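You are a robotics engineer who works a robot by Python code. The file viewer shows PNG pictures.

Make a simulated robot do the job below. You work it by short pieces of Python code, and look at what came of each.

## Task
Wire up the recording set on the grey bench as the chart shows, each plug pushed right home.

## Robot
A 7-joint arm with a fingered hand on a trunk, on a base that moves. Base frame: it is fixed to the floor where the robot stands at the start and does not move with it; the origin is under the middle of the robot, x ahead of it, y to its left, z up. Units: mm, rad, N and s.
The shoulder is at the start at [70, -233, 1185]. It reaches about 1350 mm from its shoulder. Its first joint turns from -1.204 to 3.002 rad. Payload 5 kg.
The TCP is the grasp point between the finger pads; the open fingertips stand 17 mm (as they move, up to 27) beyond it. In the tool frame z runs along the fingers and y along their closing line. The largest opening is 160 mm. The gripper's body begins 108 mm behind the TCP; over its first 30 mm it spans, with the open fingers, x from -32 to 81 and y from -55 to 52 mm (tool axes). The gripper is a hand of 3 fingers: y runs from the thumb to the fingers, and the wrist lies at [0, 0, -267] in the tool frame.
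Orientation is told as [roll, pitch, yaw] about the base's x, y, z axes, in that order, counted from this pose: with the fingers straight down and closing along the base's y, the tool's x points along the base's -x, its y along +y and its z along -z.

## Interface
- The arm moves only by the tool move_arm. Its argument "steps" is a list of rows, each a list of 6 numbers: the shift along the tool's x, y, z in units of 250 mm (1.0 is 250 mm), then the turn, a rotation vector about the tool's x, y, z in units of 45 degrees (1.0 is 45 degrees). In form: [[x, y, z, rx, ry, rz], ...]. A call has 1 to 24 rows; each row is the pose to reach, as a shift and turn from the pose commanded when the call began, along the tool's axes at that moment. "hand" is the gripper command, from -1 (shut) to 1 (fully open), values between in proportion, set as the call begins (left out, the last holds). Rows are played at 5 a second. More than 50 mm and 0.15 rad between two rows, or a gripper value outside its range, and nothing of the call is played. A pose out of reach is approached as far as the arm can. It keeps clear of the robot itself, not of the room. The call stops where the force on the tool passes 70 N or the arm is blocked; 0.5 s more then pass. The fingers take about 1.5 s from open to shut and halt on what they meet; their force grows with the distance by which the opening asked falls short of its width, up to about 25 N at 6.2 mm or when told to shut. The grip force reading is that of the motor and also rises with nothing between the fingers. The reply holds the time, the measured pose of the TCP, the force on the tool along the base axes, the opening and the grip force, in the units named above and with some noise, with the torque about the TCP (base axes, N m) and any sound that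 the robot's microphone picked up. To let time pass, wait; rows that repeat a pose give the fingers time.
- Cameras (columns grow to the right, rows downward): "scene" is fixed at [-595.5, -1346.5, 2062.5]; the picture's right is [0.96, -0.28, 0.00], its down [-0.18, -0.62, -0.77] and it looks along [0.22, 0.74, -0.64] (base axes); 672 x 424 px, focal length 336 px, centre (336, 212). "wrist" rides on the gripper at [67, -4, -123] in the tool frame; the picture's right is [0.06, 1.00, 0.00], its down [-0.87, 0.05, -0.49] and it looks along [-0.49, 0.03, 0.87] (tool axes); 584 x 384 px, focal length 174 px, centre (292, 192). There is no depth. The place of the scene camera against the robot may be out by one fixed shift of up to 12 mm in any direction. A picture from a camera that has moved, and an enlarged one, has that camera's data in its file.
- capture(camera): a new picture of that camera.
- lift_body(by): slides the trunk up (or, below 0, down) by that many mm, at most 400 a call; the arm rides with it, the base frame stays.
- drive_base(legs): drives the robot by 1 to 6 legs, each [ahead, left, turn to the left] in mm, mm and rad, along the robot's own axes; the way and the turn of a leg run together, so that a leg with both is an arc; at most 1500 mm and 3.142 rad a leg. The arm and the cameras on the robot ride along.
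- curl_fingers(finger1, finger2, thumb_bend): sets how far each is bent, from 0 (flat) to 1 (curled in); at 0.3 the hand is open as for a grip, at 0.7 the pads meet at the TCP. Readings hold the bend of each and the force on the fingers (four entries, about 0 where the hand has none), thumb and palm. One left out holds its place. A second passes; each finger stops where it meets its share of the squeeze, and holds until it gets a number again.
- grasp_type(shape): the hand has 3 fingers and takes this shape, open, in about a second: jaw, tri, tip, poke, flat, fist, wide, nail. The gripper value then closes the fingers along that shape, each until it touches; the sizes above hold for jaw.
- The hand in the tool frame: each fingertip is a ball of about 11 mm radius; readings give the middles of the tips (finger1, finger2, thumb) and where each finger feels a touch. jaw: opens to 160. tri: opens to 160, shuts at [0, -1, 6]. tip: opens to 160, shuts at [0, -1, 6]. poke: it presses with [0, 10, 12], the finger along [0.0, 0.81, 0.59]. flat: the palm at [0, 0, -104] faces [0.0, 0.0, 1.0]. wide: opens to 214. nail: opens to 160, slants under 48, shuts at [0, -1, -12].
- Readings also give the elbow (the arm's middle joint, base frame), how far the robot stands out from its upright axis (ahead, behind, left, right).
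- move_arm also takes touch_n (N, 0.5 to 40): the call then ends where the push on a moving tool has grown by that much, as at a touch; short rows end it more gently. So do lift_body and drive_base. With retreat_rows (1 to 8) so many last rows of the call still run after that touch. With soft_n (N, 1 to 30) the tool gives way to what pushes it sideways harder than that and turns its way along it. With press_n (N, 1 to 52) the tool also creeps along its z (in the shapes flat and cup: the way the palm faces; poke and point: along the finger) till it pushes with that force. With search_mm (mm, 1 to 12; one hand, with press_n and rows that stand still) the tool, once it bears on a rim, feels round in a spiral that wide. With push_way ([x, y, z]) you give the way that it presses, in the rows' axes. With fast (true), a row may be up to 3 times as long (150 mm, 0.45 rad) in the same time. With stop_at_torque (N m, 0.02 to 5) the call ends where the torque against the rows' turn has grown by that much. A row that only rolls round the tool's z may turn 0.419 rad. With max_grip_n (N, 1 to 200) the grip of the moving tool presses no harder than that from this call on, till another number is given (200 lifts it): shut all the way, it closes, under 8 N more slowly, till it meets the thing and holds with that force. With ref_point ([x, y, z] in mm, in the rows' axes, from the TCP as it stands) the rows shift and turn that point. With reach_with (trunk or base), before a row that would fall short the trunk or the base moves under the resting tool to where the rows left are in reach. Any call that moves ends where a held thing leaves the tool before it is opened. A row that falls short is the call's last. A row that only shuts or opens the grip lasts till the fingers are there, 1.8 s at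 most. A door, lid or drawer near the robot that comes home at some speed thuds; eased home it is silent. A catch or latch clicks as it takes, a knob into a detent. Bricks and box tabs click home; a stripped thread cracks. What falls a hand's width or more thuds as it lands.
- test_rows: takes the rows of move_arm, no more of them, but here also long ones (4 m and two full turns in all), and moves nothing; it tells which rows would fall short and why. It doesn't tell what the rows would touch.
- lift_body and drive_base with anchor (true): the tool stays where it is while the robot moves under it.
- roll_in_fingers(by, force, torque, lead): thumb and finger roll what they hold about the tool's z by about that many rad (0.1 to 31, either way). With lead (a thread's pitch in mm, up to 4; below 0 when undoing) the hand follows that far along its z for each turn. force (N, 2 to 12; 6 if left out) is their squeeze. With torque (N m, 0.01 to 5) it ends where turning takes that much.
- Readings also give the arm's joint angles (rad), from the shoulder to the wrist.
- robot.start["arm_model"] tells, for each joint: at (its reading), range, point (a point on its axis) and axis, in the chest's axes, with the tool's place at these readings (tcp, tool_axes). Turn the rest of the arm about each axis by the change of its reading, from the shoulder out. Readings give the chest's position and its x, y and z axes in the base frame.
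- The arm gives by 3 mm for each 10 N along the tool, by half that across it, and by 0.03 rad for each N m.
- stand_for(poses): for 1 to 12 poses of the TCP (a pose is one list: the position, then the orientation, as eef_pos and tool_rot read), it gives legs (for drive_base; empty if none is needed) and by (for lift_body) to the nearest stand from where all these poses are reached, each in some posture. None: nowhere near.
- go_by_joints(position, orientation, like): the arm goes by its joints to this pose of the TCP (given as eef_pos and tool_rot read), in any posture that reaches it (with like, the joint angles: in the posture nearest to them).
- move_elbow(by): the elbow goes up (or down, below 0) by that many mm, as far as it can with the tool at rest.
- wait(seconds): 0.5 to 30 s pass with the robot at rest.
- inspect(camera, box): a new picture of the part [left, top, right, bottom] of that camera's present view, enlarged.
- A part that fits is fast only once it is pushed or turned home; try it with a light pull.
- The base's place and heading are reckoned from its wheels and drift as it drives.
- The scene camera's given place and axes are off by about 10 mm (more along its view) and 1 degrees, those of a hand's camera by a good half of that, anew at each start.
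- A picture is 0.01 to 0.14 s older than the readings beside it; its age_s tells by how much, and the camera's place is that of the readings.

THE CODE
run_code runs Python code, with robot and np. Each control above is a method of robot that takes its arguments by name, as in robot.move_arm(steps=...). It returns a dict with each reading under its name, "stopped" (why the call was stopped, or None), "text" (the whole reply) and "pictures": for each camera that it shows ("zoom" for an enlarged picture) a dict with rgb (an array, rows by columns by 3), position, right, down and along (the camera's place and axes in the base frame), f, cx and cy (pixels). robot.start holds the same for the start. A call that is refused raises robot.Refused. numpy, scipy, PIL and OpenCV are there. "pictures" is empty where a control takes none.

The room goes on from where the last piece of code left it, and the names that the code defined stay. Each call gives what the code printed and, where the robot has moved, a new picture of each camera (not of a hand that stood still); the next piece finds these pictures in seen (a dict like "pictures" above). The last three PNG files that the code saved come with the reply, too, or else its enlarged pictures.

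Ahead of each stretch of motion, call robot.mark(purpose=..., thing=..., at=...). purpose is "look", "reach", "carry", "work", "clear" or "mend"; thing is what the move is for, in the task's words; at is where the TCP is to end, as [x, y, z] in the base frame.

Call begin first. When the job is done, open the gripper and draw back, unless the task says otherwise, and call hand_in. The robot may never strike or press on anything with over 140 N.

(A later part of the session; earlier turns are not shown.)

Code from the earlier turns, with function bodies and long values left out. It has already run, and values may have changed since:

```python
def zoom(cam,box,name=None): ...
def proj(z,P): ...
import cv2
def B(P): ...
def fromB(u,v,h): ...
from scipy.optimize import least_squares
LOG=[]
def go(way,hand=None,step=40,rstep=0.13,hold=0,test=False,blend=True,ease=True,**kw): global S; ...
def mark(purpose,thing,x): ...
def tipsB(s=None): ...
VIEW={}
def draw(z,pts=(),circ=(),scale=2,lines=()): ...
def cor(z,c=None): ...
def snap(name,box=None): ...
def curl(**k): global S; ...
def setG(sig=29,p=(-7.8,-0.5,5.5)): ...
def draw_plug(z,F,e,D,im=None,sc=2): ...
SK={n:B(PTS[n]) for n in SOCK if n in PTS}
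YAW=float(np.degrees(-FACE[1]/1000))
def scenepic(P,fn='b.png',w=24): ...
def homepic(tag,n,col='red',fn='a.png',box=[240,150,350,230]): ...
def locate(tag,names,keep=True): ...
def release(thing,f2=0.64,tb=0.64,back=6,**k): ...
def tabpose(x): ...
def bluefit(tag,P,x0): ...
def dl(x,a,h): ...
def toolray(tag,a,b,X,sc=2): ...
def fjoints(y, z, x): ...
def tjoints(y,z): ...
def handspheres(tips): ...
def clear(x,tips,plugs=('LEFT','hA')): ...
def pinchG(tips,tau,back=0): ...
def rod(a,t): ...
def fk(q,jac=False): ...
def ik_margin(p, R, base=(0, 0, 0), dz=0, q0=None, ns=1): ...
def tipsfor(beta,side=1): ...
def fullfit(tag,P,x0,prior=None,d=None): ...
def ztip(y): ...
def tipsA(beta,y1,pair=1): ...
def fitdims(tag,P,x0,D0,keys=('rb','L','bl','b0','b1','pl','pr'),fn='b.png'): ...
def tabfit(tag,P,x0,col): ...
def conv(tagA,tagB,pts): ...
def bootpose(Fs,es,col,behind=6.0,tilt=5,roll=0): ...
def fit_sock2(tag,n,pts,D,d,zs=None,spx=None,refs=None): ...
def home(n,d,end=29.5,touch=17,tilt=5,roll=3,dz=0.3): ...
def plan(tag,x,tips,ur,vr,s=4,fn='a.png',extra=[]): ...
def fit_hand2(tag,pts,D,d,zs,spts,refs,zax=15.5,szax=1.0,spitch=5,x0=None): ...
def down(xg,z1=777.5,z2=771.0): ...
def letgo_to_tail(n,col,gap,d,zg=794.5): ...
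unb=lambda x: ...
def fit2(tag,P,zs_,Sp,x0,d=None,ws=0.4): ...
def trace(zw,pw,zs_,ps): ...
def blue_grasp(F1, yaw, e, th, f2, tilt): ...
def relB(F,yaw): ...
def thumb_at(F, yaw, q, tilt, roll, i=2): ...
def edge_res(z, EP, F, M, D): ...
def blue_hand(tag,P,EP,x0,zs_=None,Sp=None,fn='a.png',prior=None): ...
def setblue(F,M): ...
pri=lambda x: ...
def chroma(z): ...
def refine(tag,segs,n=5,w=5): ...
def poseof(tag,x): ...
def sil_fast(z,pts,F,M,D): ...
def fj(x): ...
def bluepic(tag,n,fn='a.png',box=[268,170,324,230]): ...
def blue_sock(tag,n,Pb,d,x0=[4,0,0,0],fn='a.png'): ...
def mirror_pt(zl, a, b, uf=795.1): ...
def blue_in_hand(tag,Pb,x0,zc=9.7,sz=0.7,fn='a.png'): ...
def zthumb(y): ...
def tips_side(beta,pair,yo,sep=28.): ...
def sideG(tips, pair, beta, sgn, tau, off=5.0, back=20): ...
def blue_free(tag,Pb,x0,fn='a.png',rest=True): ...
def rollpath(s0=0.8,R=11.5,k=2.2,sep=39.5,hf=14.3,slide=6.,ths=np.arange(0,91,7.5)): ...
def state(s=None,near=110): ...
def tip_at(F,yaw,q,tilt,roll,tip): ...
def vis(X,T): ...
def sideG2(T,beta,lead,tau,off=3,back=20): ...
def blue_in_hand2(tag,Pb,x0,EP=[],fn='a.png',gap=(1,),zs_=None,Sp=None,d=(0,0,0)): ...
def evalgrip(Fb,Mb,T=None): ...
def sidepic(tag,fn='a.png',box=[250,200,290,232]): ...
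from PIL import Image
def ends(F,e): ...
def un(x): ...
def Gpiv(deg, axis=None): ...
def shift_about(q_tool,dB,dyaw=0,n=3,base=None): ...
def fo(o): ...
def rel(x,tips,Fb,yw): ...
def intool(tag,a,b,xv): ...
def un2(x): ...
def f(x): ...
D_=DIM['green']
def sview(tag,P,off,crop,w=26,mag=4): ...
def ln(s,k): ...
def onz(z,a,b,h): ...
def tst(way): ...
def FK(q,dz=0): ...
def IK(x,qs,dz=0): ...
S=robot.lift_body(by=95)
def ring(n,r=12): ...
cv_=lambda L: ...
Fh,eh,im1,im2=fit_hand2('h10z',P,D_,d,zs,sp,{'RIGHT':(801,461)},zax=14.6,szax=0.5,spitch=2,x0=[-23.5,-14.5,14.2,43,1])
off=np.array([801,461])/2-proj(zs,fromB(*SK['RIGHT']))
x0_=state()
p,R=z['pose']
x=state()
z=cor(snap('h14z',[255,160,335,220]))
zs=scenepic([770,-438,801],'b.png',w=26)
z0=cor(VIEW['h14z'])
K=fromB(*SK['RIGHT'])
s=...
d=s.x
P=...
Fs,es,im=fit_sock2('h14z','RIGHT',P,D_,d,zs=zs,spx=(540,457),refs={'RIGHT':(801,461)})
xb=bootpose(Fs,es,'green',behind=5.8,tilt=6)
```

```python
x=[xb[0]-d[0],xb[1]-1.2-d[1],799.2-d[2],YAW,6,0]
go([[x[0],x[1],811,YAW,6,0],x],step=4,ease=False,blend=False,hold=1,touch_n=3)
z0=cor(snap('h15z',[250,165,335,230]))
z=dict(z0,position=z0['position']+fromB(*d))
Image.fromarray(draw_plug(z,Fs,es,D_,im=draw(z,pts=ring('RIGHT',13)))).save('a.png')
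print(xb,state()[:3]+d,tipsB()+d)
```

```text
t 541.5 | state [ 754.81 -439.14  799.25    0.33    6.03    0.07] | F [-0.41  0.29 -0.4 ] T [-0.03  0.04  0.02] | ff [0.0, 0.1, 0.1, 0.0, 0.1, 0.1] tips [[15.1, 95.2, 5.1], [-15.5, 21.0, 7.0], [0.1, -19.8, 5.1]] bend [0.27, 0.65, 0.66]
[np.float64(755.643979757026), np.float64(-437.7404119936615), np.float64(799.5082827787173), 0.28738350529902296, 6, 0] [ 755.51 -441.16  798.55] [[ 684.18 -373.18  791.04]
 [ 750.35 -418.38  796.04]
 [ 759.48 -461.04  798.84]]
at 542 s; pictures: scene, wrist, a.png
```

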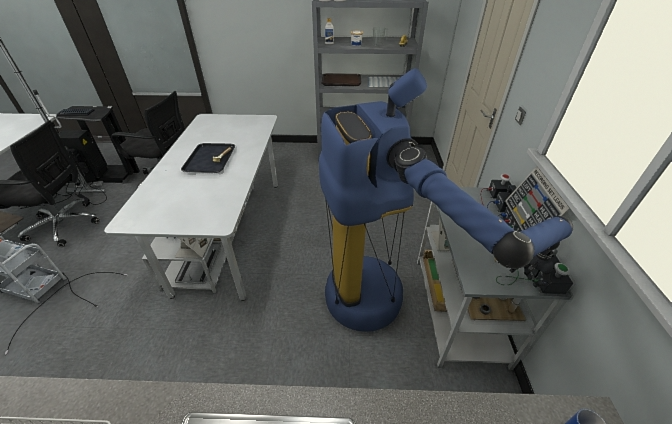

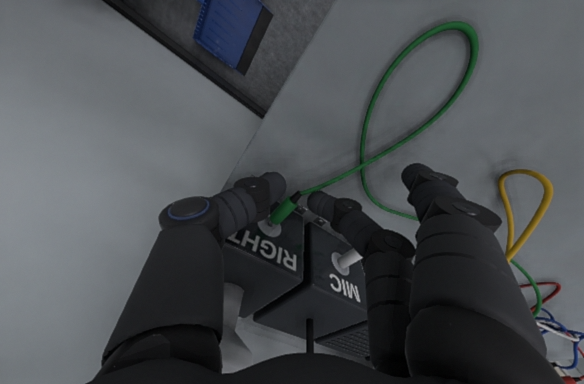

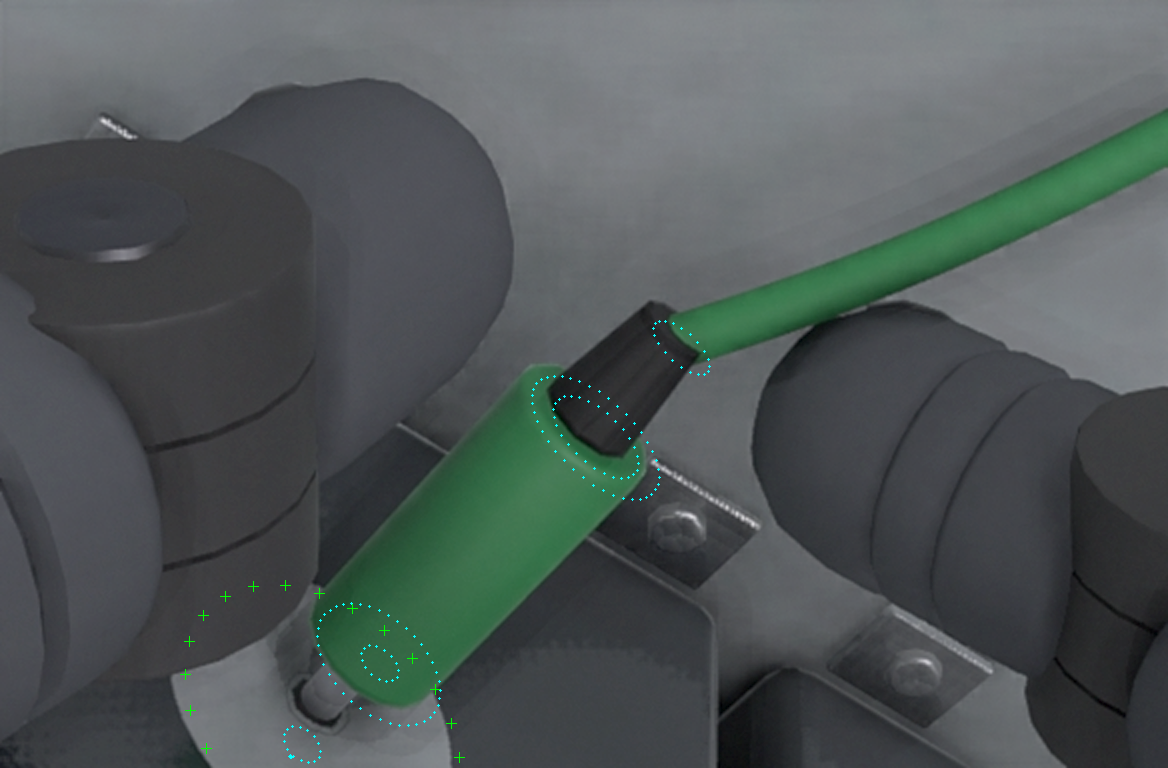

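```python
s=least_squares(lambda dd:np.r_[(proj(dict(z0,position=z0['position']+fromB(*dd)),K)*2-[318,702])/3,(dd-d)/np.array([0.8,1,0.8])],d);d=s.x;print(d,state()[:3]+d)
curl(finger2=0.728,thumb_bend=0.727)
z0=cor(snap('h16z',[250,165,335,230]));z=dict(z0,position=z0['position']+fromB(*d))
Image.fromarray(draw_plug(z,Fs,es,D_)).save('a.png')
print(tipsB()+d)
```

```text
[ 1.01 -0.82 -0.1 ] [ 755.82 -439.96  799.15]
t 542.7 | state [ 754.97 -438.88  799.29    0.36    6.05    0.1 ] | F [0.32 0.63 0.3 ] T [ 0.05 -0.    0.02] | ff [0.0, 6.0, 0.0, 0.0, 6.4, 0.1] tips [[15.1, 95.2, 5.1], [-15.1, 10.1, 4.4], [-0.4, -8.1, 3.1]] bend [0.27, 0.7, 0.72]
   > mean force: [0.16, 0.11, -0.1]
   > touch: [-, [-12.7, 2.6, 6.4], [-6.5, -1.2, 4.8]]
[[ 684.6  -371.77  791.69]
 [ 756.15 -426.25  799.84]
 [ 753.76 -449.54  800.84]]
at 543 s; pictures: scene, wrist, a.png
```

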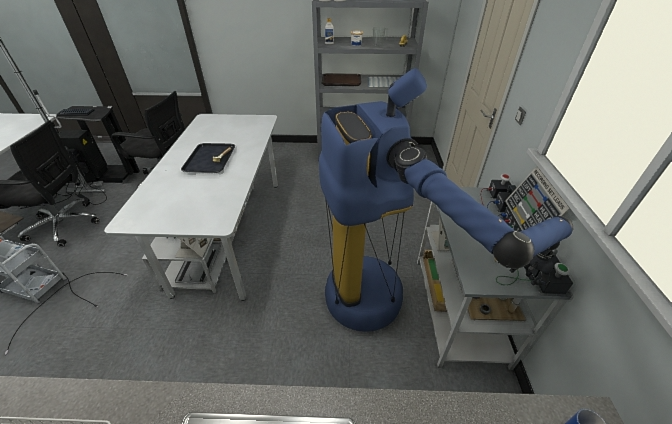

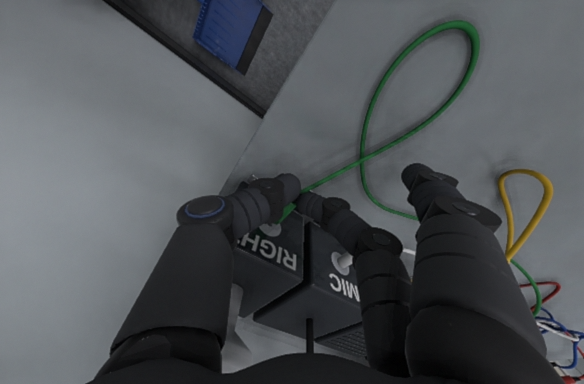

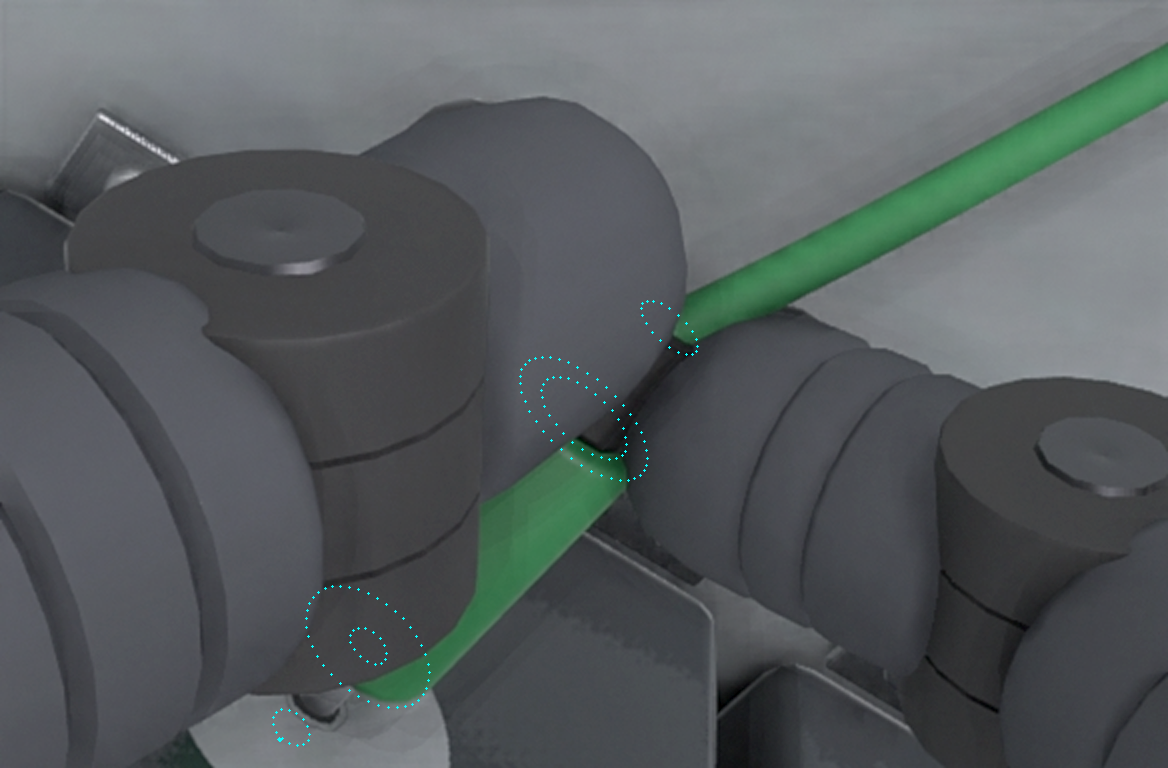

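```python
x=state()
xe=[x[0]+12,x[1]-0.1,x[2]+0.7,x[3],x[4],x[5]]
print(clear([xe[0]+d[0]-1.5,xe[1],xe[2]]+list(xe[3:]),np.array(S['fingertips']),plugs=('MIC',)))
mark('work','green plug',xe)
go([xe],step=2,ease=False,blend=False,touch_n=18)
print([l for l in S['text'].split('\n') if 'heard' in l])
homepic('h17z','RIGHT',col='green',box=[250,165,335,230])
zs=scenepic([770,-438,801],'b.png',w=26)
```

```text
{'table': (22.5, 'f10'), 'box': (4.6, 'th1'), 'MIC': (42.0, 'f21')}
t 544.8 | state [ 759.46 -438.25  799.09    0.48    5.89   -0.04] | F [-8.03  0.08  1.5 ] T [ 0.02 -0.02  0.07] | ff [0.0, 7.3, 0.0, 0.0, 4.8, 0.1] tips [[15.1, 95.2, 5.1], [-16.2, 8.7, 5.5], [0.8, -10.8, 3.7]] bend [0.27, 0.71, 0.7]
   > touch: [-, [-14.9, 1.8, 5.9], [-7.3, -6.1, 5.0]]
   > stopped in row 7: the force on the tool changed by as much as was asked; the commanded pose now lies on the row's line, as far along as the tool got
[]
at 545 s; pictures: scene, wrist, a.png, b.png
```

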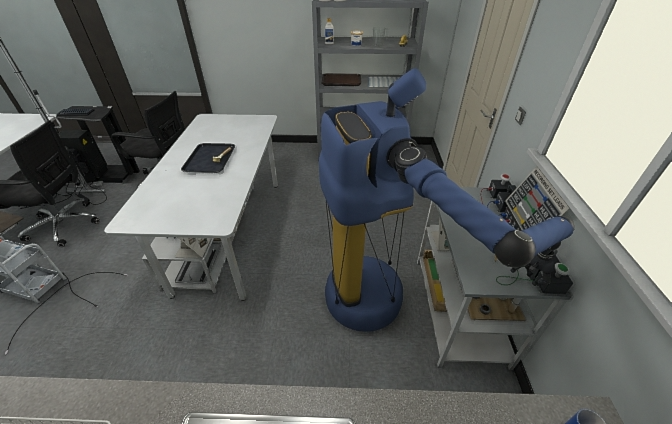

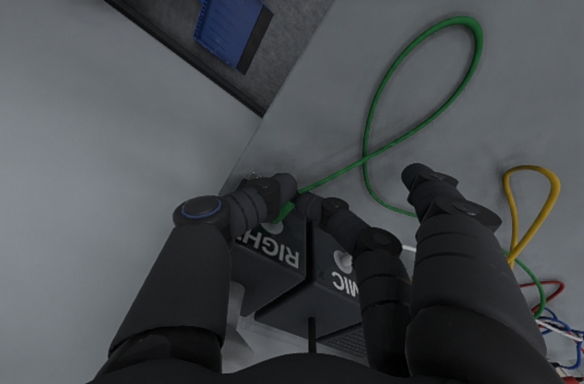

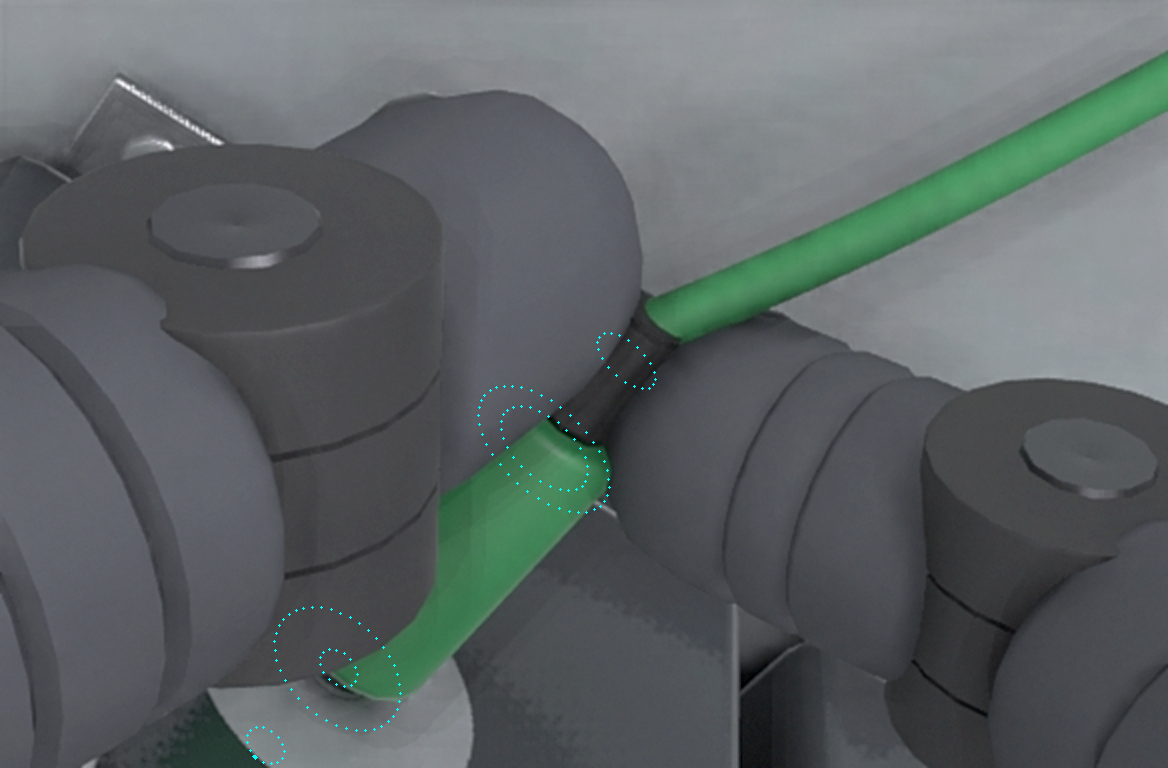

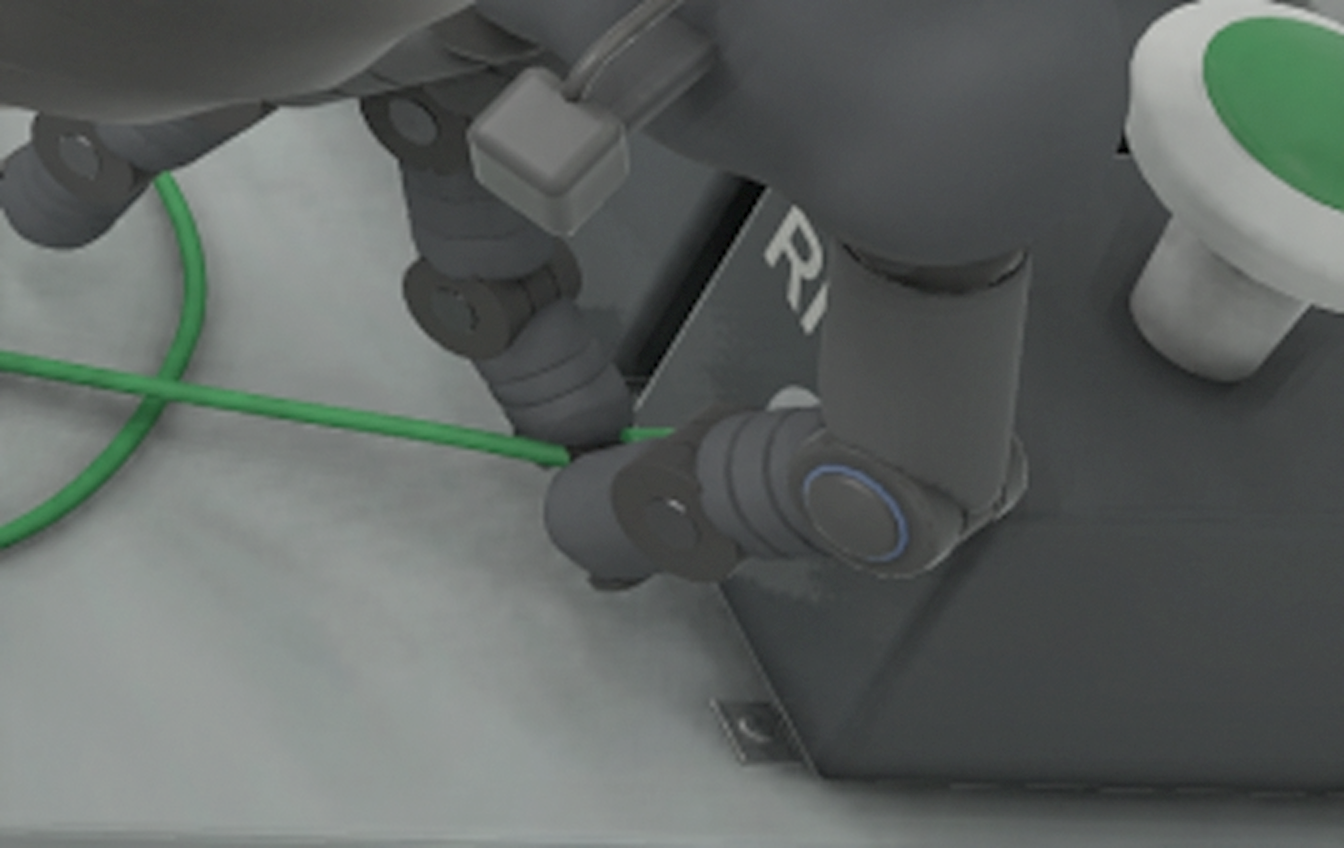

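```python
z0=cor(VIEW['h17z'])
d0=d.copy();d=locate('h17',['MIC','RIGHT'],keep=False)
z=dict(z0,position=z0['position']+fromB(*d))
P={'boot':[(645,293),(683,338)],'body':[(608,475),(600,500),(520,585),(450,660),(412,697),(385,698)]}
Fs,es,im=fit_sock2('h17z','RIGHT',P,D_,d,zs=zs,spx=(566,460),refs={'RIGHT':(801,461)})
Image.fromarray(draw_plug(z,Fs,es,D_,im=draw(z,pts=ring('RIGHT',13)))).save('a.png');print(bootpose(Fs,es,'green',behind=5.8),tipsB()+d)
for s_ in LOG:
    if 'snap' in s_['text'] :print(s_['t'],s_['wrist_force'],B(np.array(s_['eef_pos'])).round(1),ln(s_,'touch:'))
```

```text
MIC offset v,z [ 0.96 -0.4 ] cover 0.67
   RIGHT offset v,z [ 1.27 -0.48] cover 0.5
pose correction [ 0.25 -0.82  0.12] res(sig) [ 0.24  0.14 -0.72 -0.24] => ref [ 759.71 -439.07  799.21]
gap,yaw,pitch [3.97 0.21 1.65] res [ 0.9  0.8 -4.   1.5  1.7  2.1  2.1 -0.2  0.2 -1.5  0.5]
[np.float64(759.1499211135656), np.float64(-438.65459101408584), np.float64(800.1662659167147), 0.28738350529902296, 5, 0] [[ 688.18 -371.3   791.74]
 [ 761.66 -426.18  798.91]
 [ 758.07 -451.82  800.34]]
49.2 [-12.6, 4.9, 0.0] [758.5 -21.6 804.7]  [-, [-12.2, 9.1, 4.7], [-8.5, -1.1, 2.6]]
88.0 [-12.8, 3.7, -2.4] [754.6 295.3 803.3]  [-, [-15.9, 1.1, 5.1], [-7.7, -8.7, 5.5]]
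202.6 [-9.9, 4.8, 0.0] [ 754.5 -115.1  800.1]  [-, [-15.7, 2.8, 1.9], [-7.2, -2.5, 0.9]]
245.8 [-13.5, 4.8, 0.4] [ 756.4 -348.9  803.6]  [-, [-14.8, 1.5, 2.0], [-8.6, -7.8, 2.9]]
302.8 [-12.5, 1.7, 2.8] [768.6  31.8 811.4]  [-, [-11.9, 11.5, 7.0], [-3.8, -3.1, 4.4]]
356.2 [-4.4, 2.5, -0.6] [764.  175.6 807.4]  [-, [-10.3, -7.3, -3.6], [-4.0, -14.7, 1.3]]
427.0 [-15.8, 5.3, 1.9] [ 756.4 -166.7  804.2]  [-, [-15.9, 2.7, 5.0], [-7.3, -2.4, 3.4]]
476.7 [-10.5, 7.6, 0.6] [ 756.8 -257.5  804.5]  [-, [-14.9, 3.8, 3.3], [-9.1, -7.7, 2.7]]
506.5 [-10.6, 5.1, -0.7] [753.7 -65.8 805.8]  [-, [-15.8, 1.4, 3.7], [-7.3, -5.0, 3.1]]
at 545 s; pictures: a.png
```

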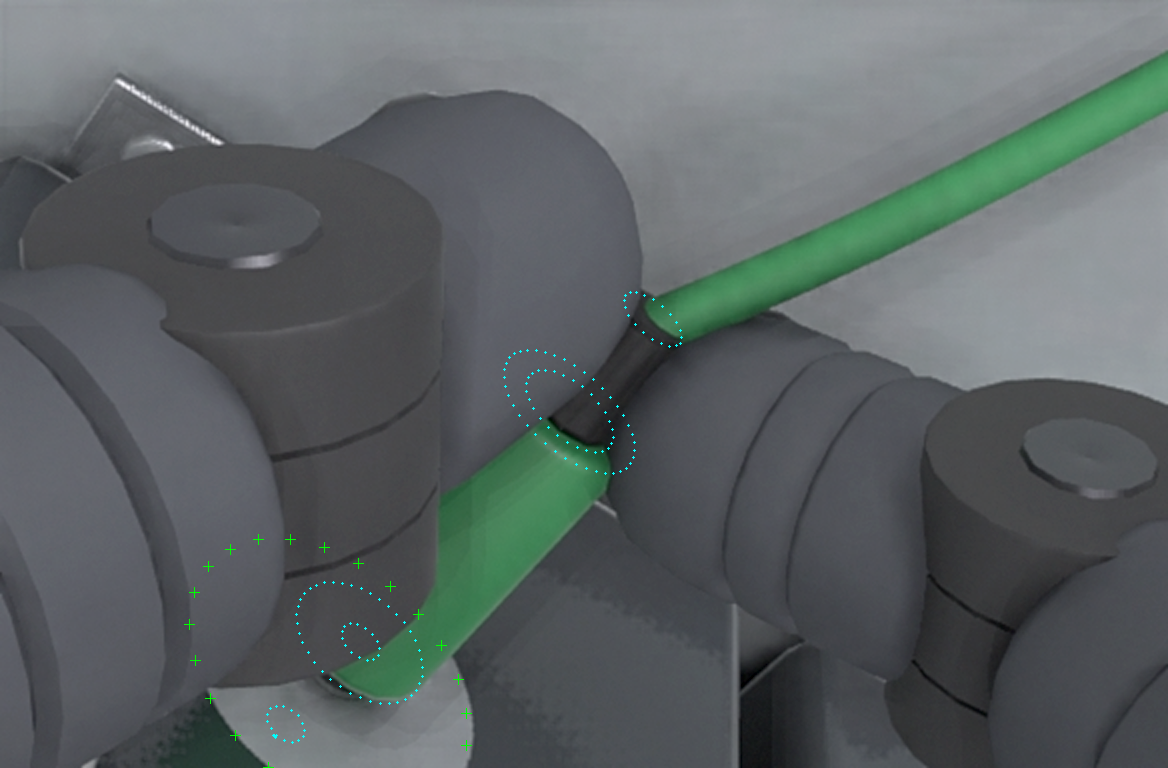

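```python
x=state()
w=[[x[0]+1,x[1]+0.2,x[2]+1.0,x[3],x[4],x[5]],[x[0]+8,x[1]+0.3,x[2]+1.2,x[3],x[4],x[5]]]
go(w,step=1.8,ease=False,blend=False,touch_n=15)
print([l for l in S['text'].split('\n') if 'heard' in l])
d=locate('h18',['MIC','RIGHT'],keep=False)
homepic('h18z','RIGHT',col='green',box=[250,165,335,230])
zs=scenepic([770,-438,801],'b.png',w=26)
```

```text
t 546.1 | state [ 764.15 -439.81  799.14    0.52    5.65   -0.08] | F [-14.73   1.87   0.8 ] T [-0.02  0.03  0.09] | ff [0.1, 9.8, 0.0, 0.0, 6.8, 0.0] tips [[15.1, 95.2, 5.1], [-15.2, 9.8, 5.5], [0.8, -10.8, 3.7]] bend [0.27, 0.71, 0.7]
   > touch: [-, [-15.1, 1.6, 4.9], [-7.6, -6.9, 4.3]]
   > heard: snap
['heard: snap']
   MIC offset v,z [-0.33 -0.6 ] cover 0.78
   RIGHT offset v,z [ 0.11 -0.63] cover 0.47
pose correction [-0.04  0.09  0.61] res(sig) [ 0.41  0.32 -0.45 -0.14] => ref [ 764.12 -439.72  799.75]
at 546 s; pictures: scene, wrist, a.png, b.png
```

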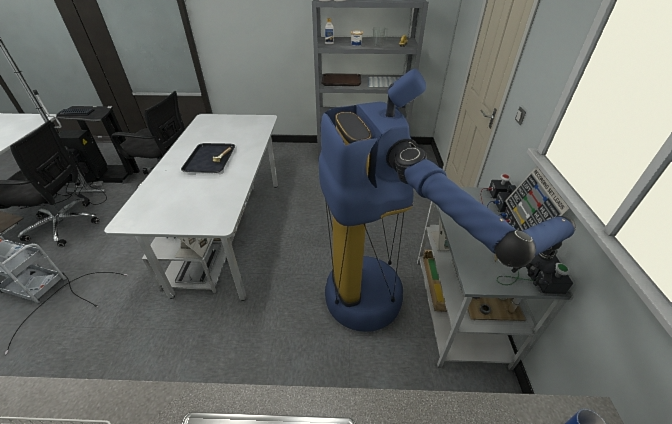

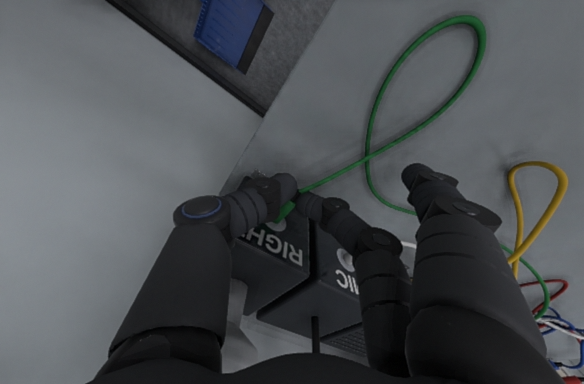

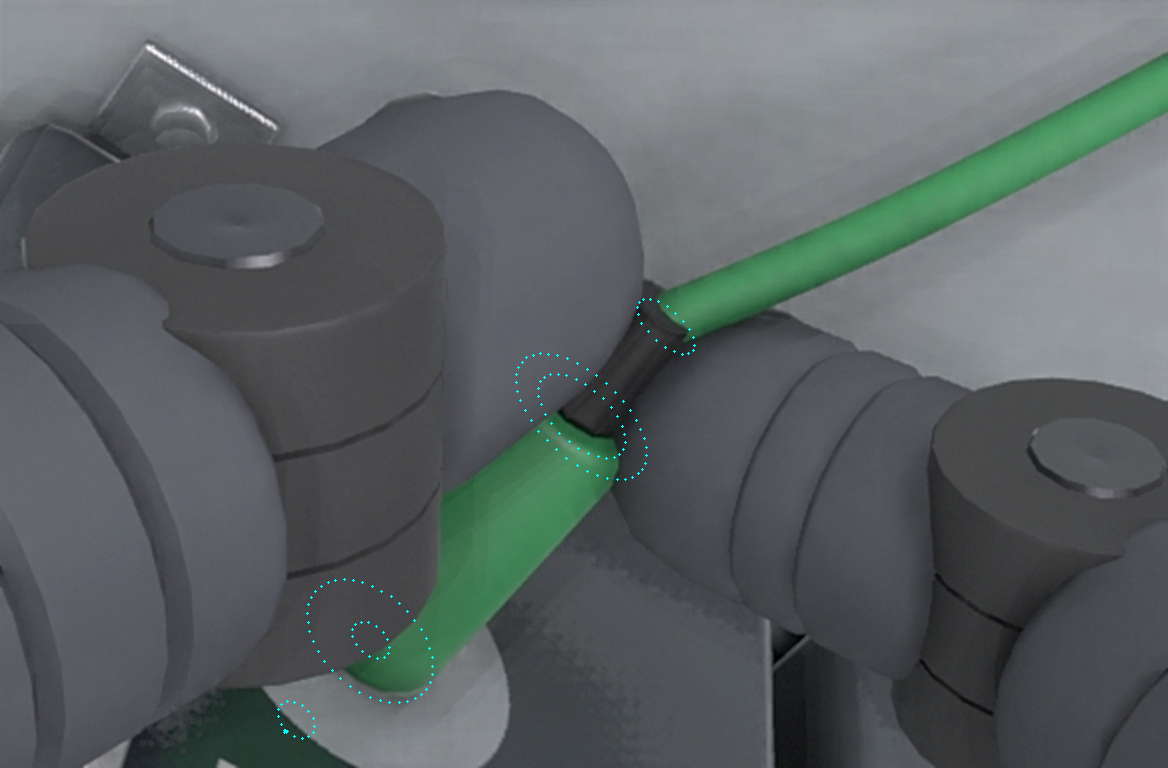

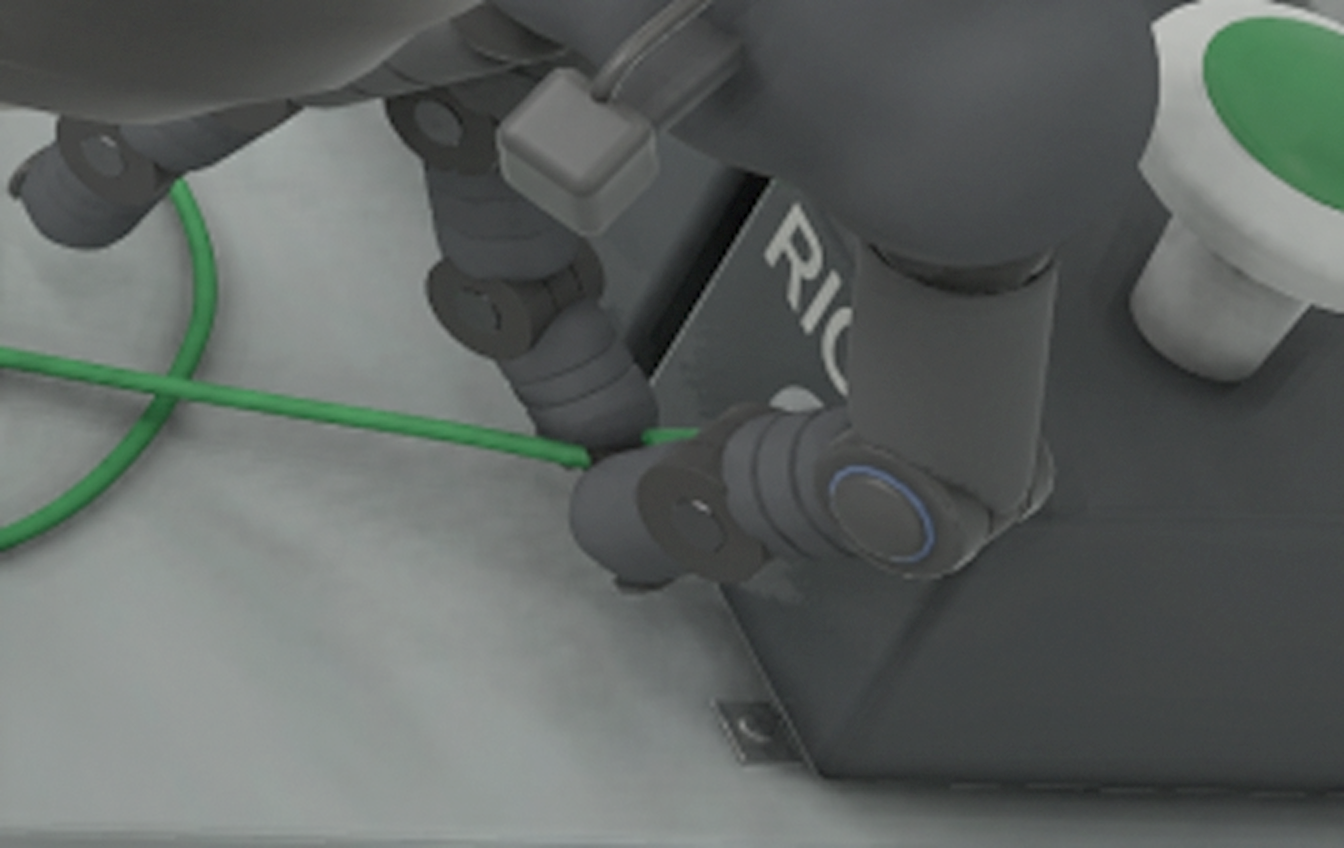

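```python
release('green plug',f2=0.64,tb=0.64,back=6.5)
d=locate('h19',['MIC','RIGHT'],keep=False)
homepic('h19z','RIGHT',col='green',box=[250,165,335,230])
x=state()
way=[[x[0]-6,x[1],x[2]+24,x[3],x[4],0],[700,-405,845,-5,3,0],[640,-270,885,-20,0,0],[590,-110,915,-33,0,0]]
tst(way)
```

```text
t 546.7 | state [ 762.51 -436.72  800.49    0.41    5.96   -0.02] | F [-3.92  0.7   0.  ] T [-0.03  0.01  0.02] | ff [0.0, 5.9, 0.0, 0.0, 4.7, 0.0] tips [[15.1, 95.2, 5.1], [-15.2, 7.8, 4.0], [-0.7, -11.6, 5.2]] bend [0.27, 0.71, 0.7]
   > touch: [-, [-15.4, -0.3, 5.6], [-7.3, -6.5, 4.7]]
t 547.7 | state [ 762.24 -438.57  799.66    0.2     6.      0.01] | F [ 0.6  -0.22  0.3 ] T [-0.01 -0.03  0.02] | ff [0.0, 0.0, 0.0, 0.0, 0.1, 0.1] tips [[15.1, 95.2, 5.1], [-14.9, 23.1, 5.5], [-0.3, -24.3, 4.8]] bend [0.27, 0.64, 0.64]
   > mean force: [-0.34, 0.3, 0.15]
   MIC offset v,z [ 0.95 -1.14] cover 0.75
   RIGHT offset v,z [ 1.11 -1.28] cover 0.72
pose correction [ 0.37 -0.72  0.73] res(sig) [ 0.51  0.27 -0.77 -0.09] => ref [ 762.62 -439.29  800.39]
12 every row is in reach
at 548 s; pictures: scene, wrist, a.png
```

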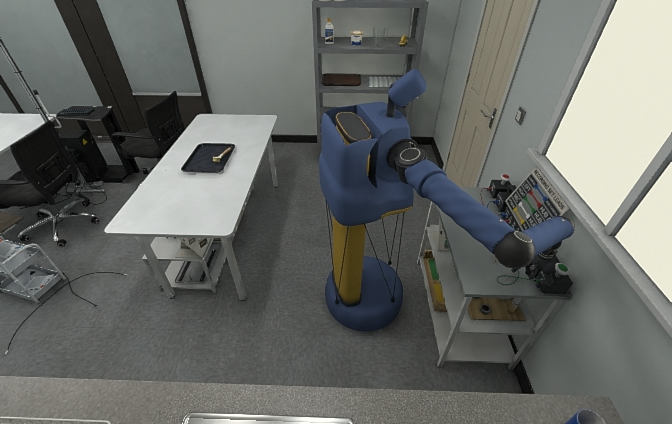

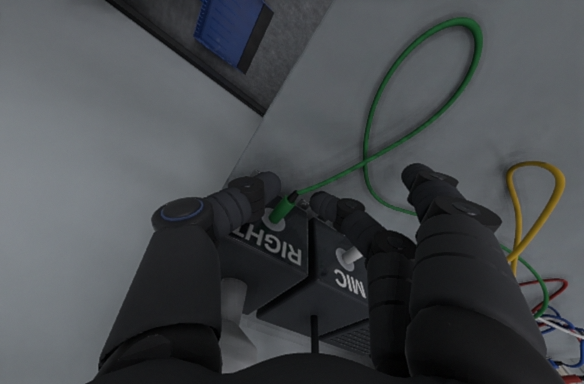

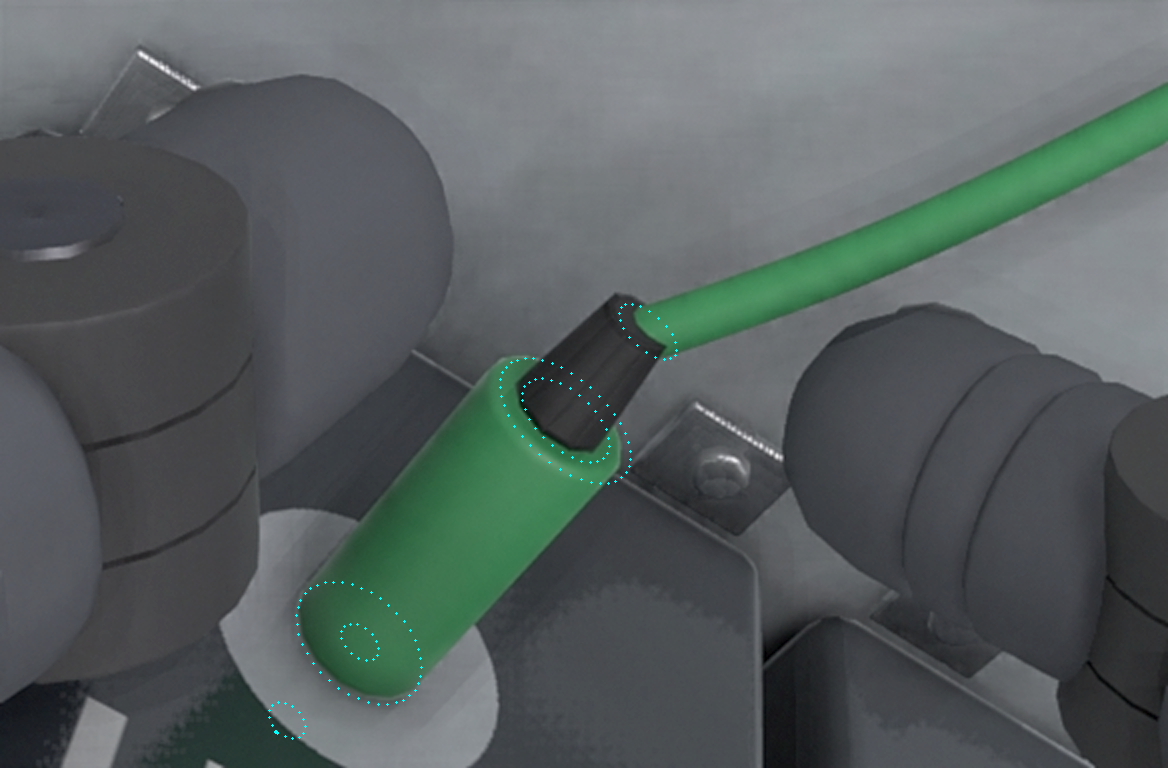

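```python
mark('clear','recording set',way[-1])
go(way[:2],step=30,ease=False)
go(way[2:],hand=1.0,hold=1)
w=robot.capture(camera='wrist')['pictures']['wrist']
Image.fromarray(draw(w,scale=2)[::-1,::-1].copy()).save('a.png')
c=proj(robot.start['pictures']['scene'],fromB(750,-100,790))
zw=zoom('scene',[int(c[0]-95),int(c[1]-62),int(c[0]+95),int(c[1]+68)]);Image.fromarray(draw(zw,scale=2)).save('b.png')
```

```text
t 549.0 | state [ 699.59 -404.26  844.79   -5.07    3.15   -0.19] | F [-0.51  0.25  0.6 ] T [-0.02  0.02 -0.01] | ff [0.0, 0.1, 0.0, 0.0, 0.1, 0.0] tips [[15.1, 95.2, 5.1], [-15.2, 23.8, 6.9], [-0.3, -24.3, 4.8]] bend [0.27, 0.64, 0.64]
t 551.5 | state [ 588.12 -110.71  918.31  -32.92   -0.15    0.35] | F [ 0.29  0.73 -0.5 ] T [ 0.01  0.04 -0.02] | ff [0.0, 0.1, 0.0, 0.1, 0.0, 0.0] tips [[15.4, 90.5, 6.2], [-14.8, 90.3, 7.0], [-0.3, -92.0, 5.2]] bend [0.3, 0.3, 0.3]
at 552 s; pictures: scene, wrist, a.png, b.png
```

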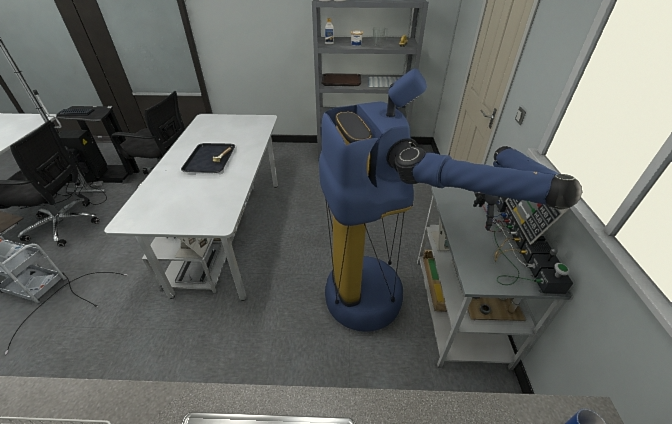

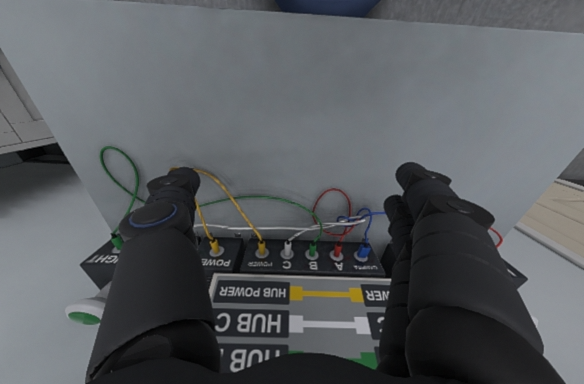

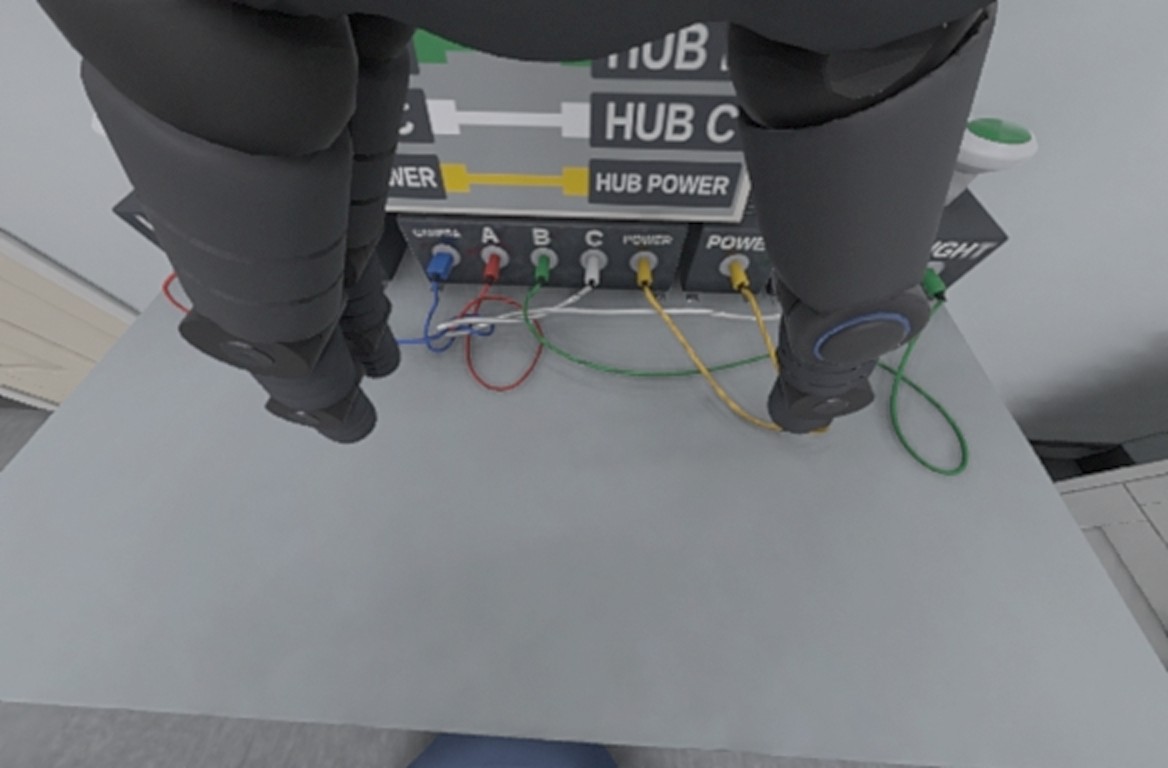

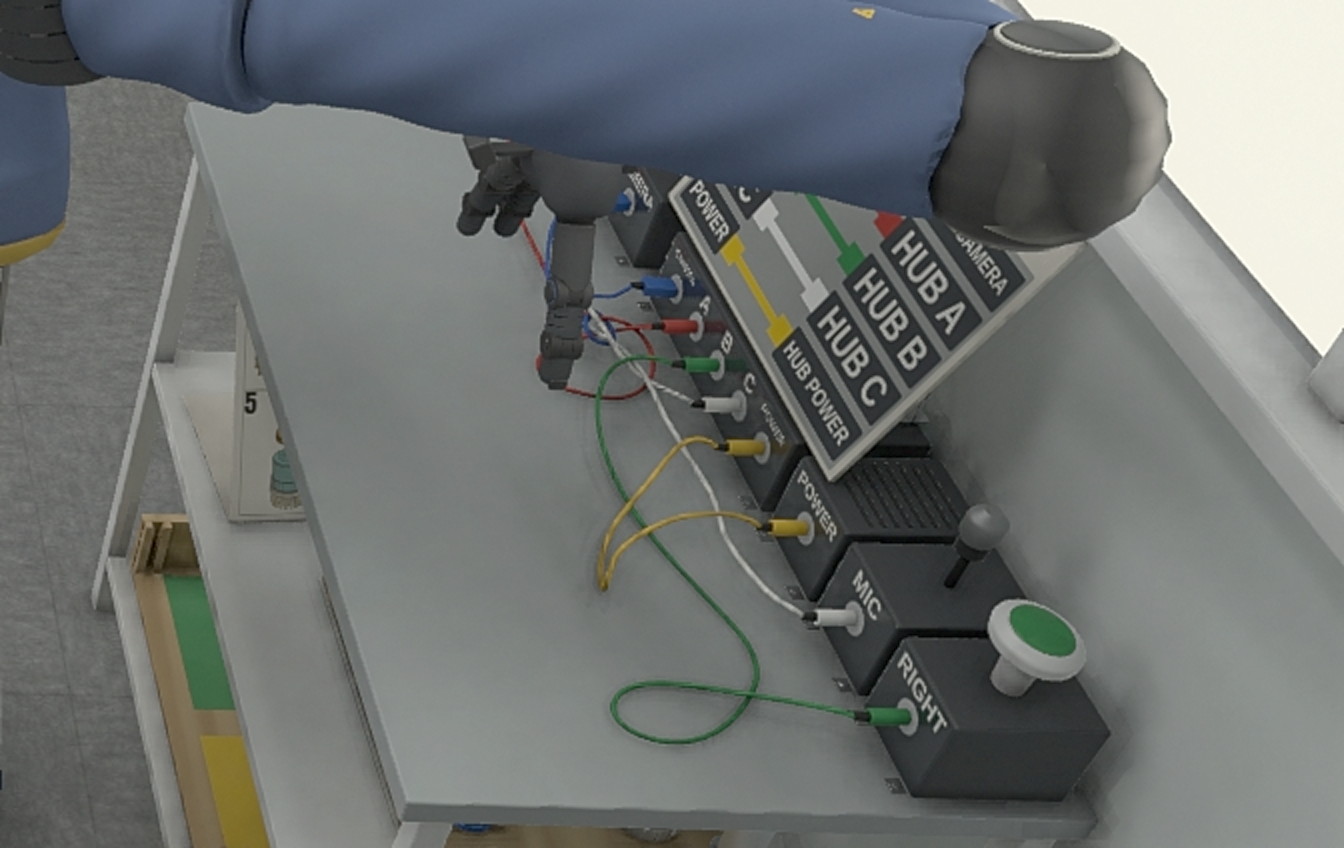

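```python
tiles=[]
for n in ('CAM','hCAM','hA','hB','hC','hP','POW','MIC','RIGHT'):
    c=proj(robot.start['pictures']['scene'],fromB(SK[n][0]-15,SK[n][1],SK[n][2]))
    z=zoom('scene',[int(c[0]-10),int(c[1]-7),int(c[0]+8),int(c[1]+5)])
    im=cv2.resize(draw(z,scale=1),(450,300),interpolation=cv2.INTER_AREA);cv2.putText(im,n,(5,20),0,0.7,(255,255,0),2);tiles.append(im)
Image.fromarray(np.vstack([np.hstack(tiles[i:i+3]) for i in (0,3,6)])).save('a.png')
z=zoom('wrist',[200,225,385,280]);Image.fromarray(draw(z,scale=2)[::-1,::-1].copy()).save('b.png')
c=proj(robot.start['pictures']['scene'],fromB(SK['LEFT'][0]-15,SK['LEFT'][1],SK['LEFT'][2]));print(c)
t2=[]
for s_ in LOG:
    if s_['pictures'] and 'scene' in s_['pictures'] and (85<s_['t']<130 or s_['t']>530 or 180<s_['t']<260):
        im=s_['pictures']['scene']['rgb'][int(c[1])-8:int(c[1])+8,int(c[0])-10:int(c[0])+10]
        im=cv2.resize(np.ascontiguousarray(im),(160,128),interpolation=cv2.INTER_CUBIC);cv2.putText(im,str(round(s_['t'])),(2,12),0,0.45,(255,255,0),1);t2.append(im)
print(len(t2))
t2=t2[::max(1,int(np.ceil(len(t2)/48)))]
while len(t2)%8:t2.append(t2[0]*0)
Image.fromarray(np.vstack([np.hstack(t2[i:i+8]) for i in range(0,len(t2),8)])).save('c.png')
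```

```text
[489.62 189.15]
0
Traceback (most recent call last):
  File "code370", line 17, in <module>
    Image.fromarray(np.vstack([np.hstack(t2[i:i+8]) for i in range(0,len(t2),8)])).save('c.png')
                    ~~~~~~~~~^^^^^^^^^^^^^^^^^^^^^^^^^^^^^^^^^^^^^^^^^^^^^^^^^^^^
ValueError: need at least one array to concatenate
at 552 s; pictures: a.png, b.png
```

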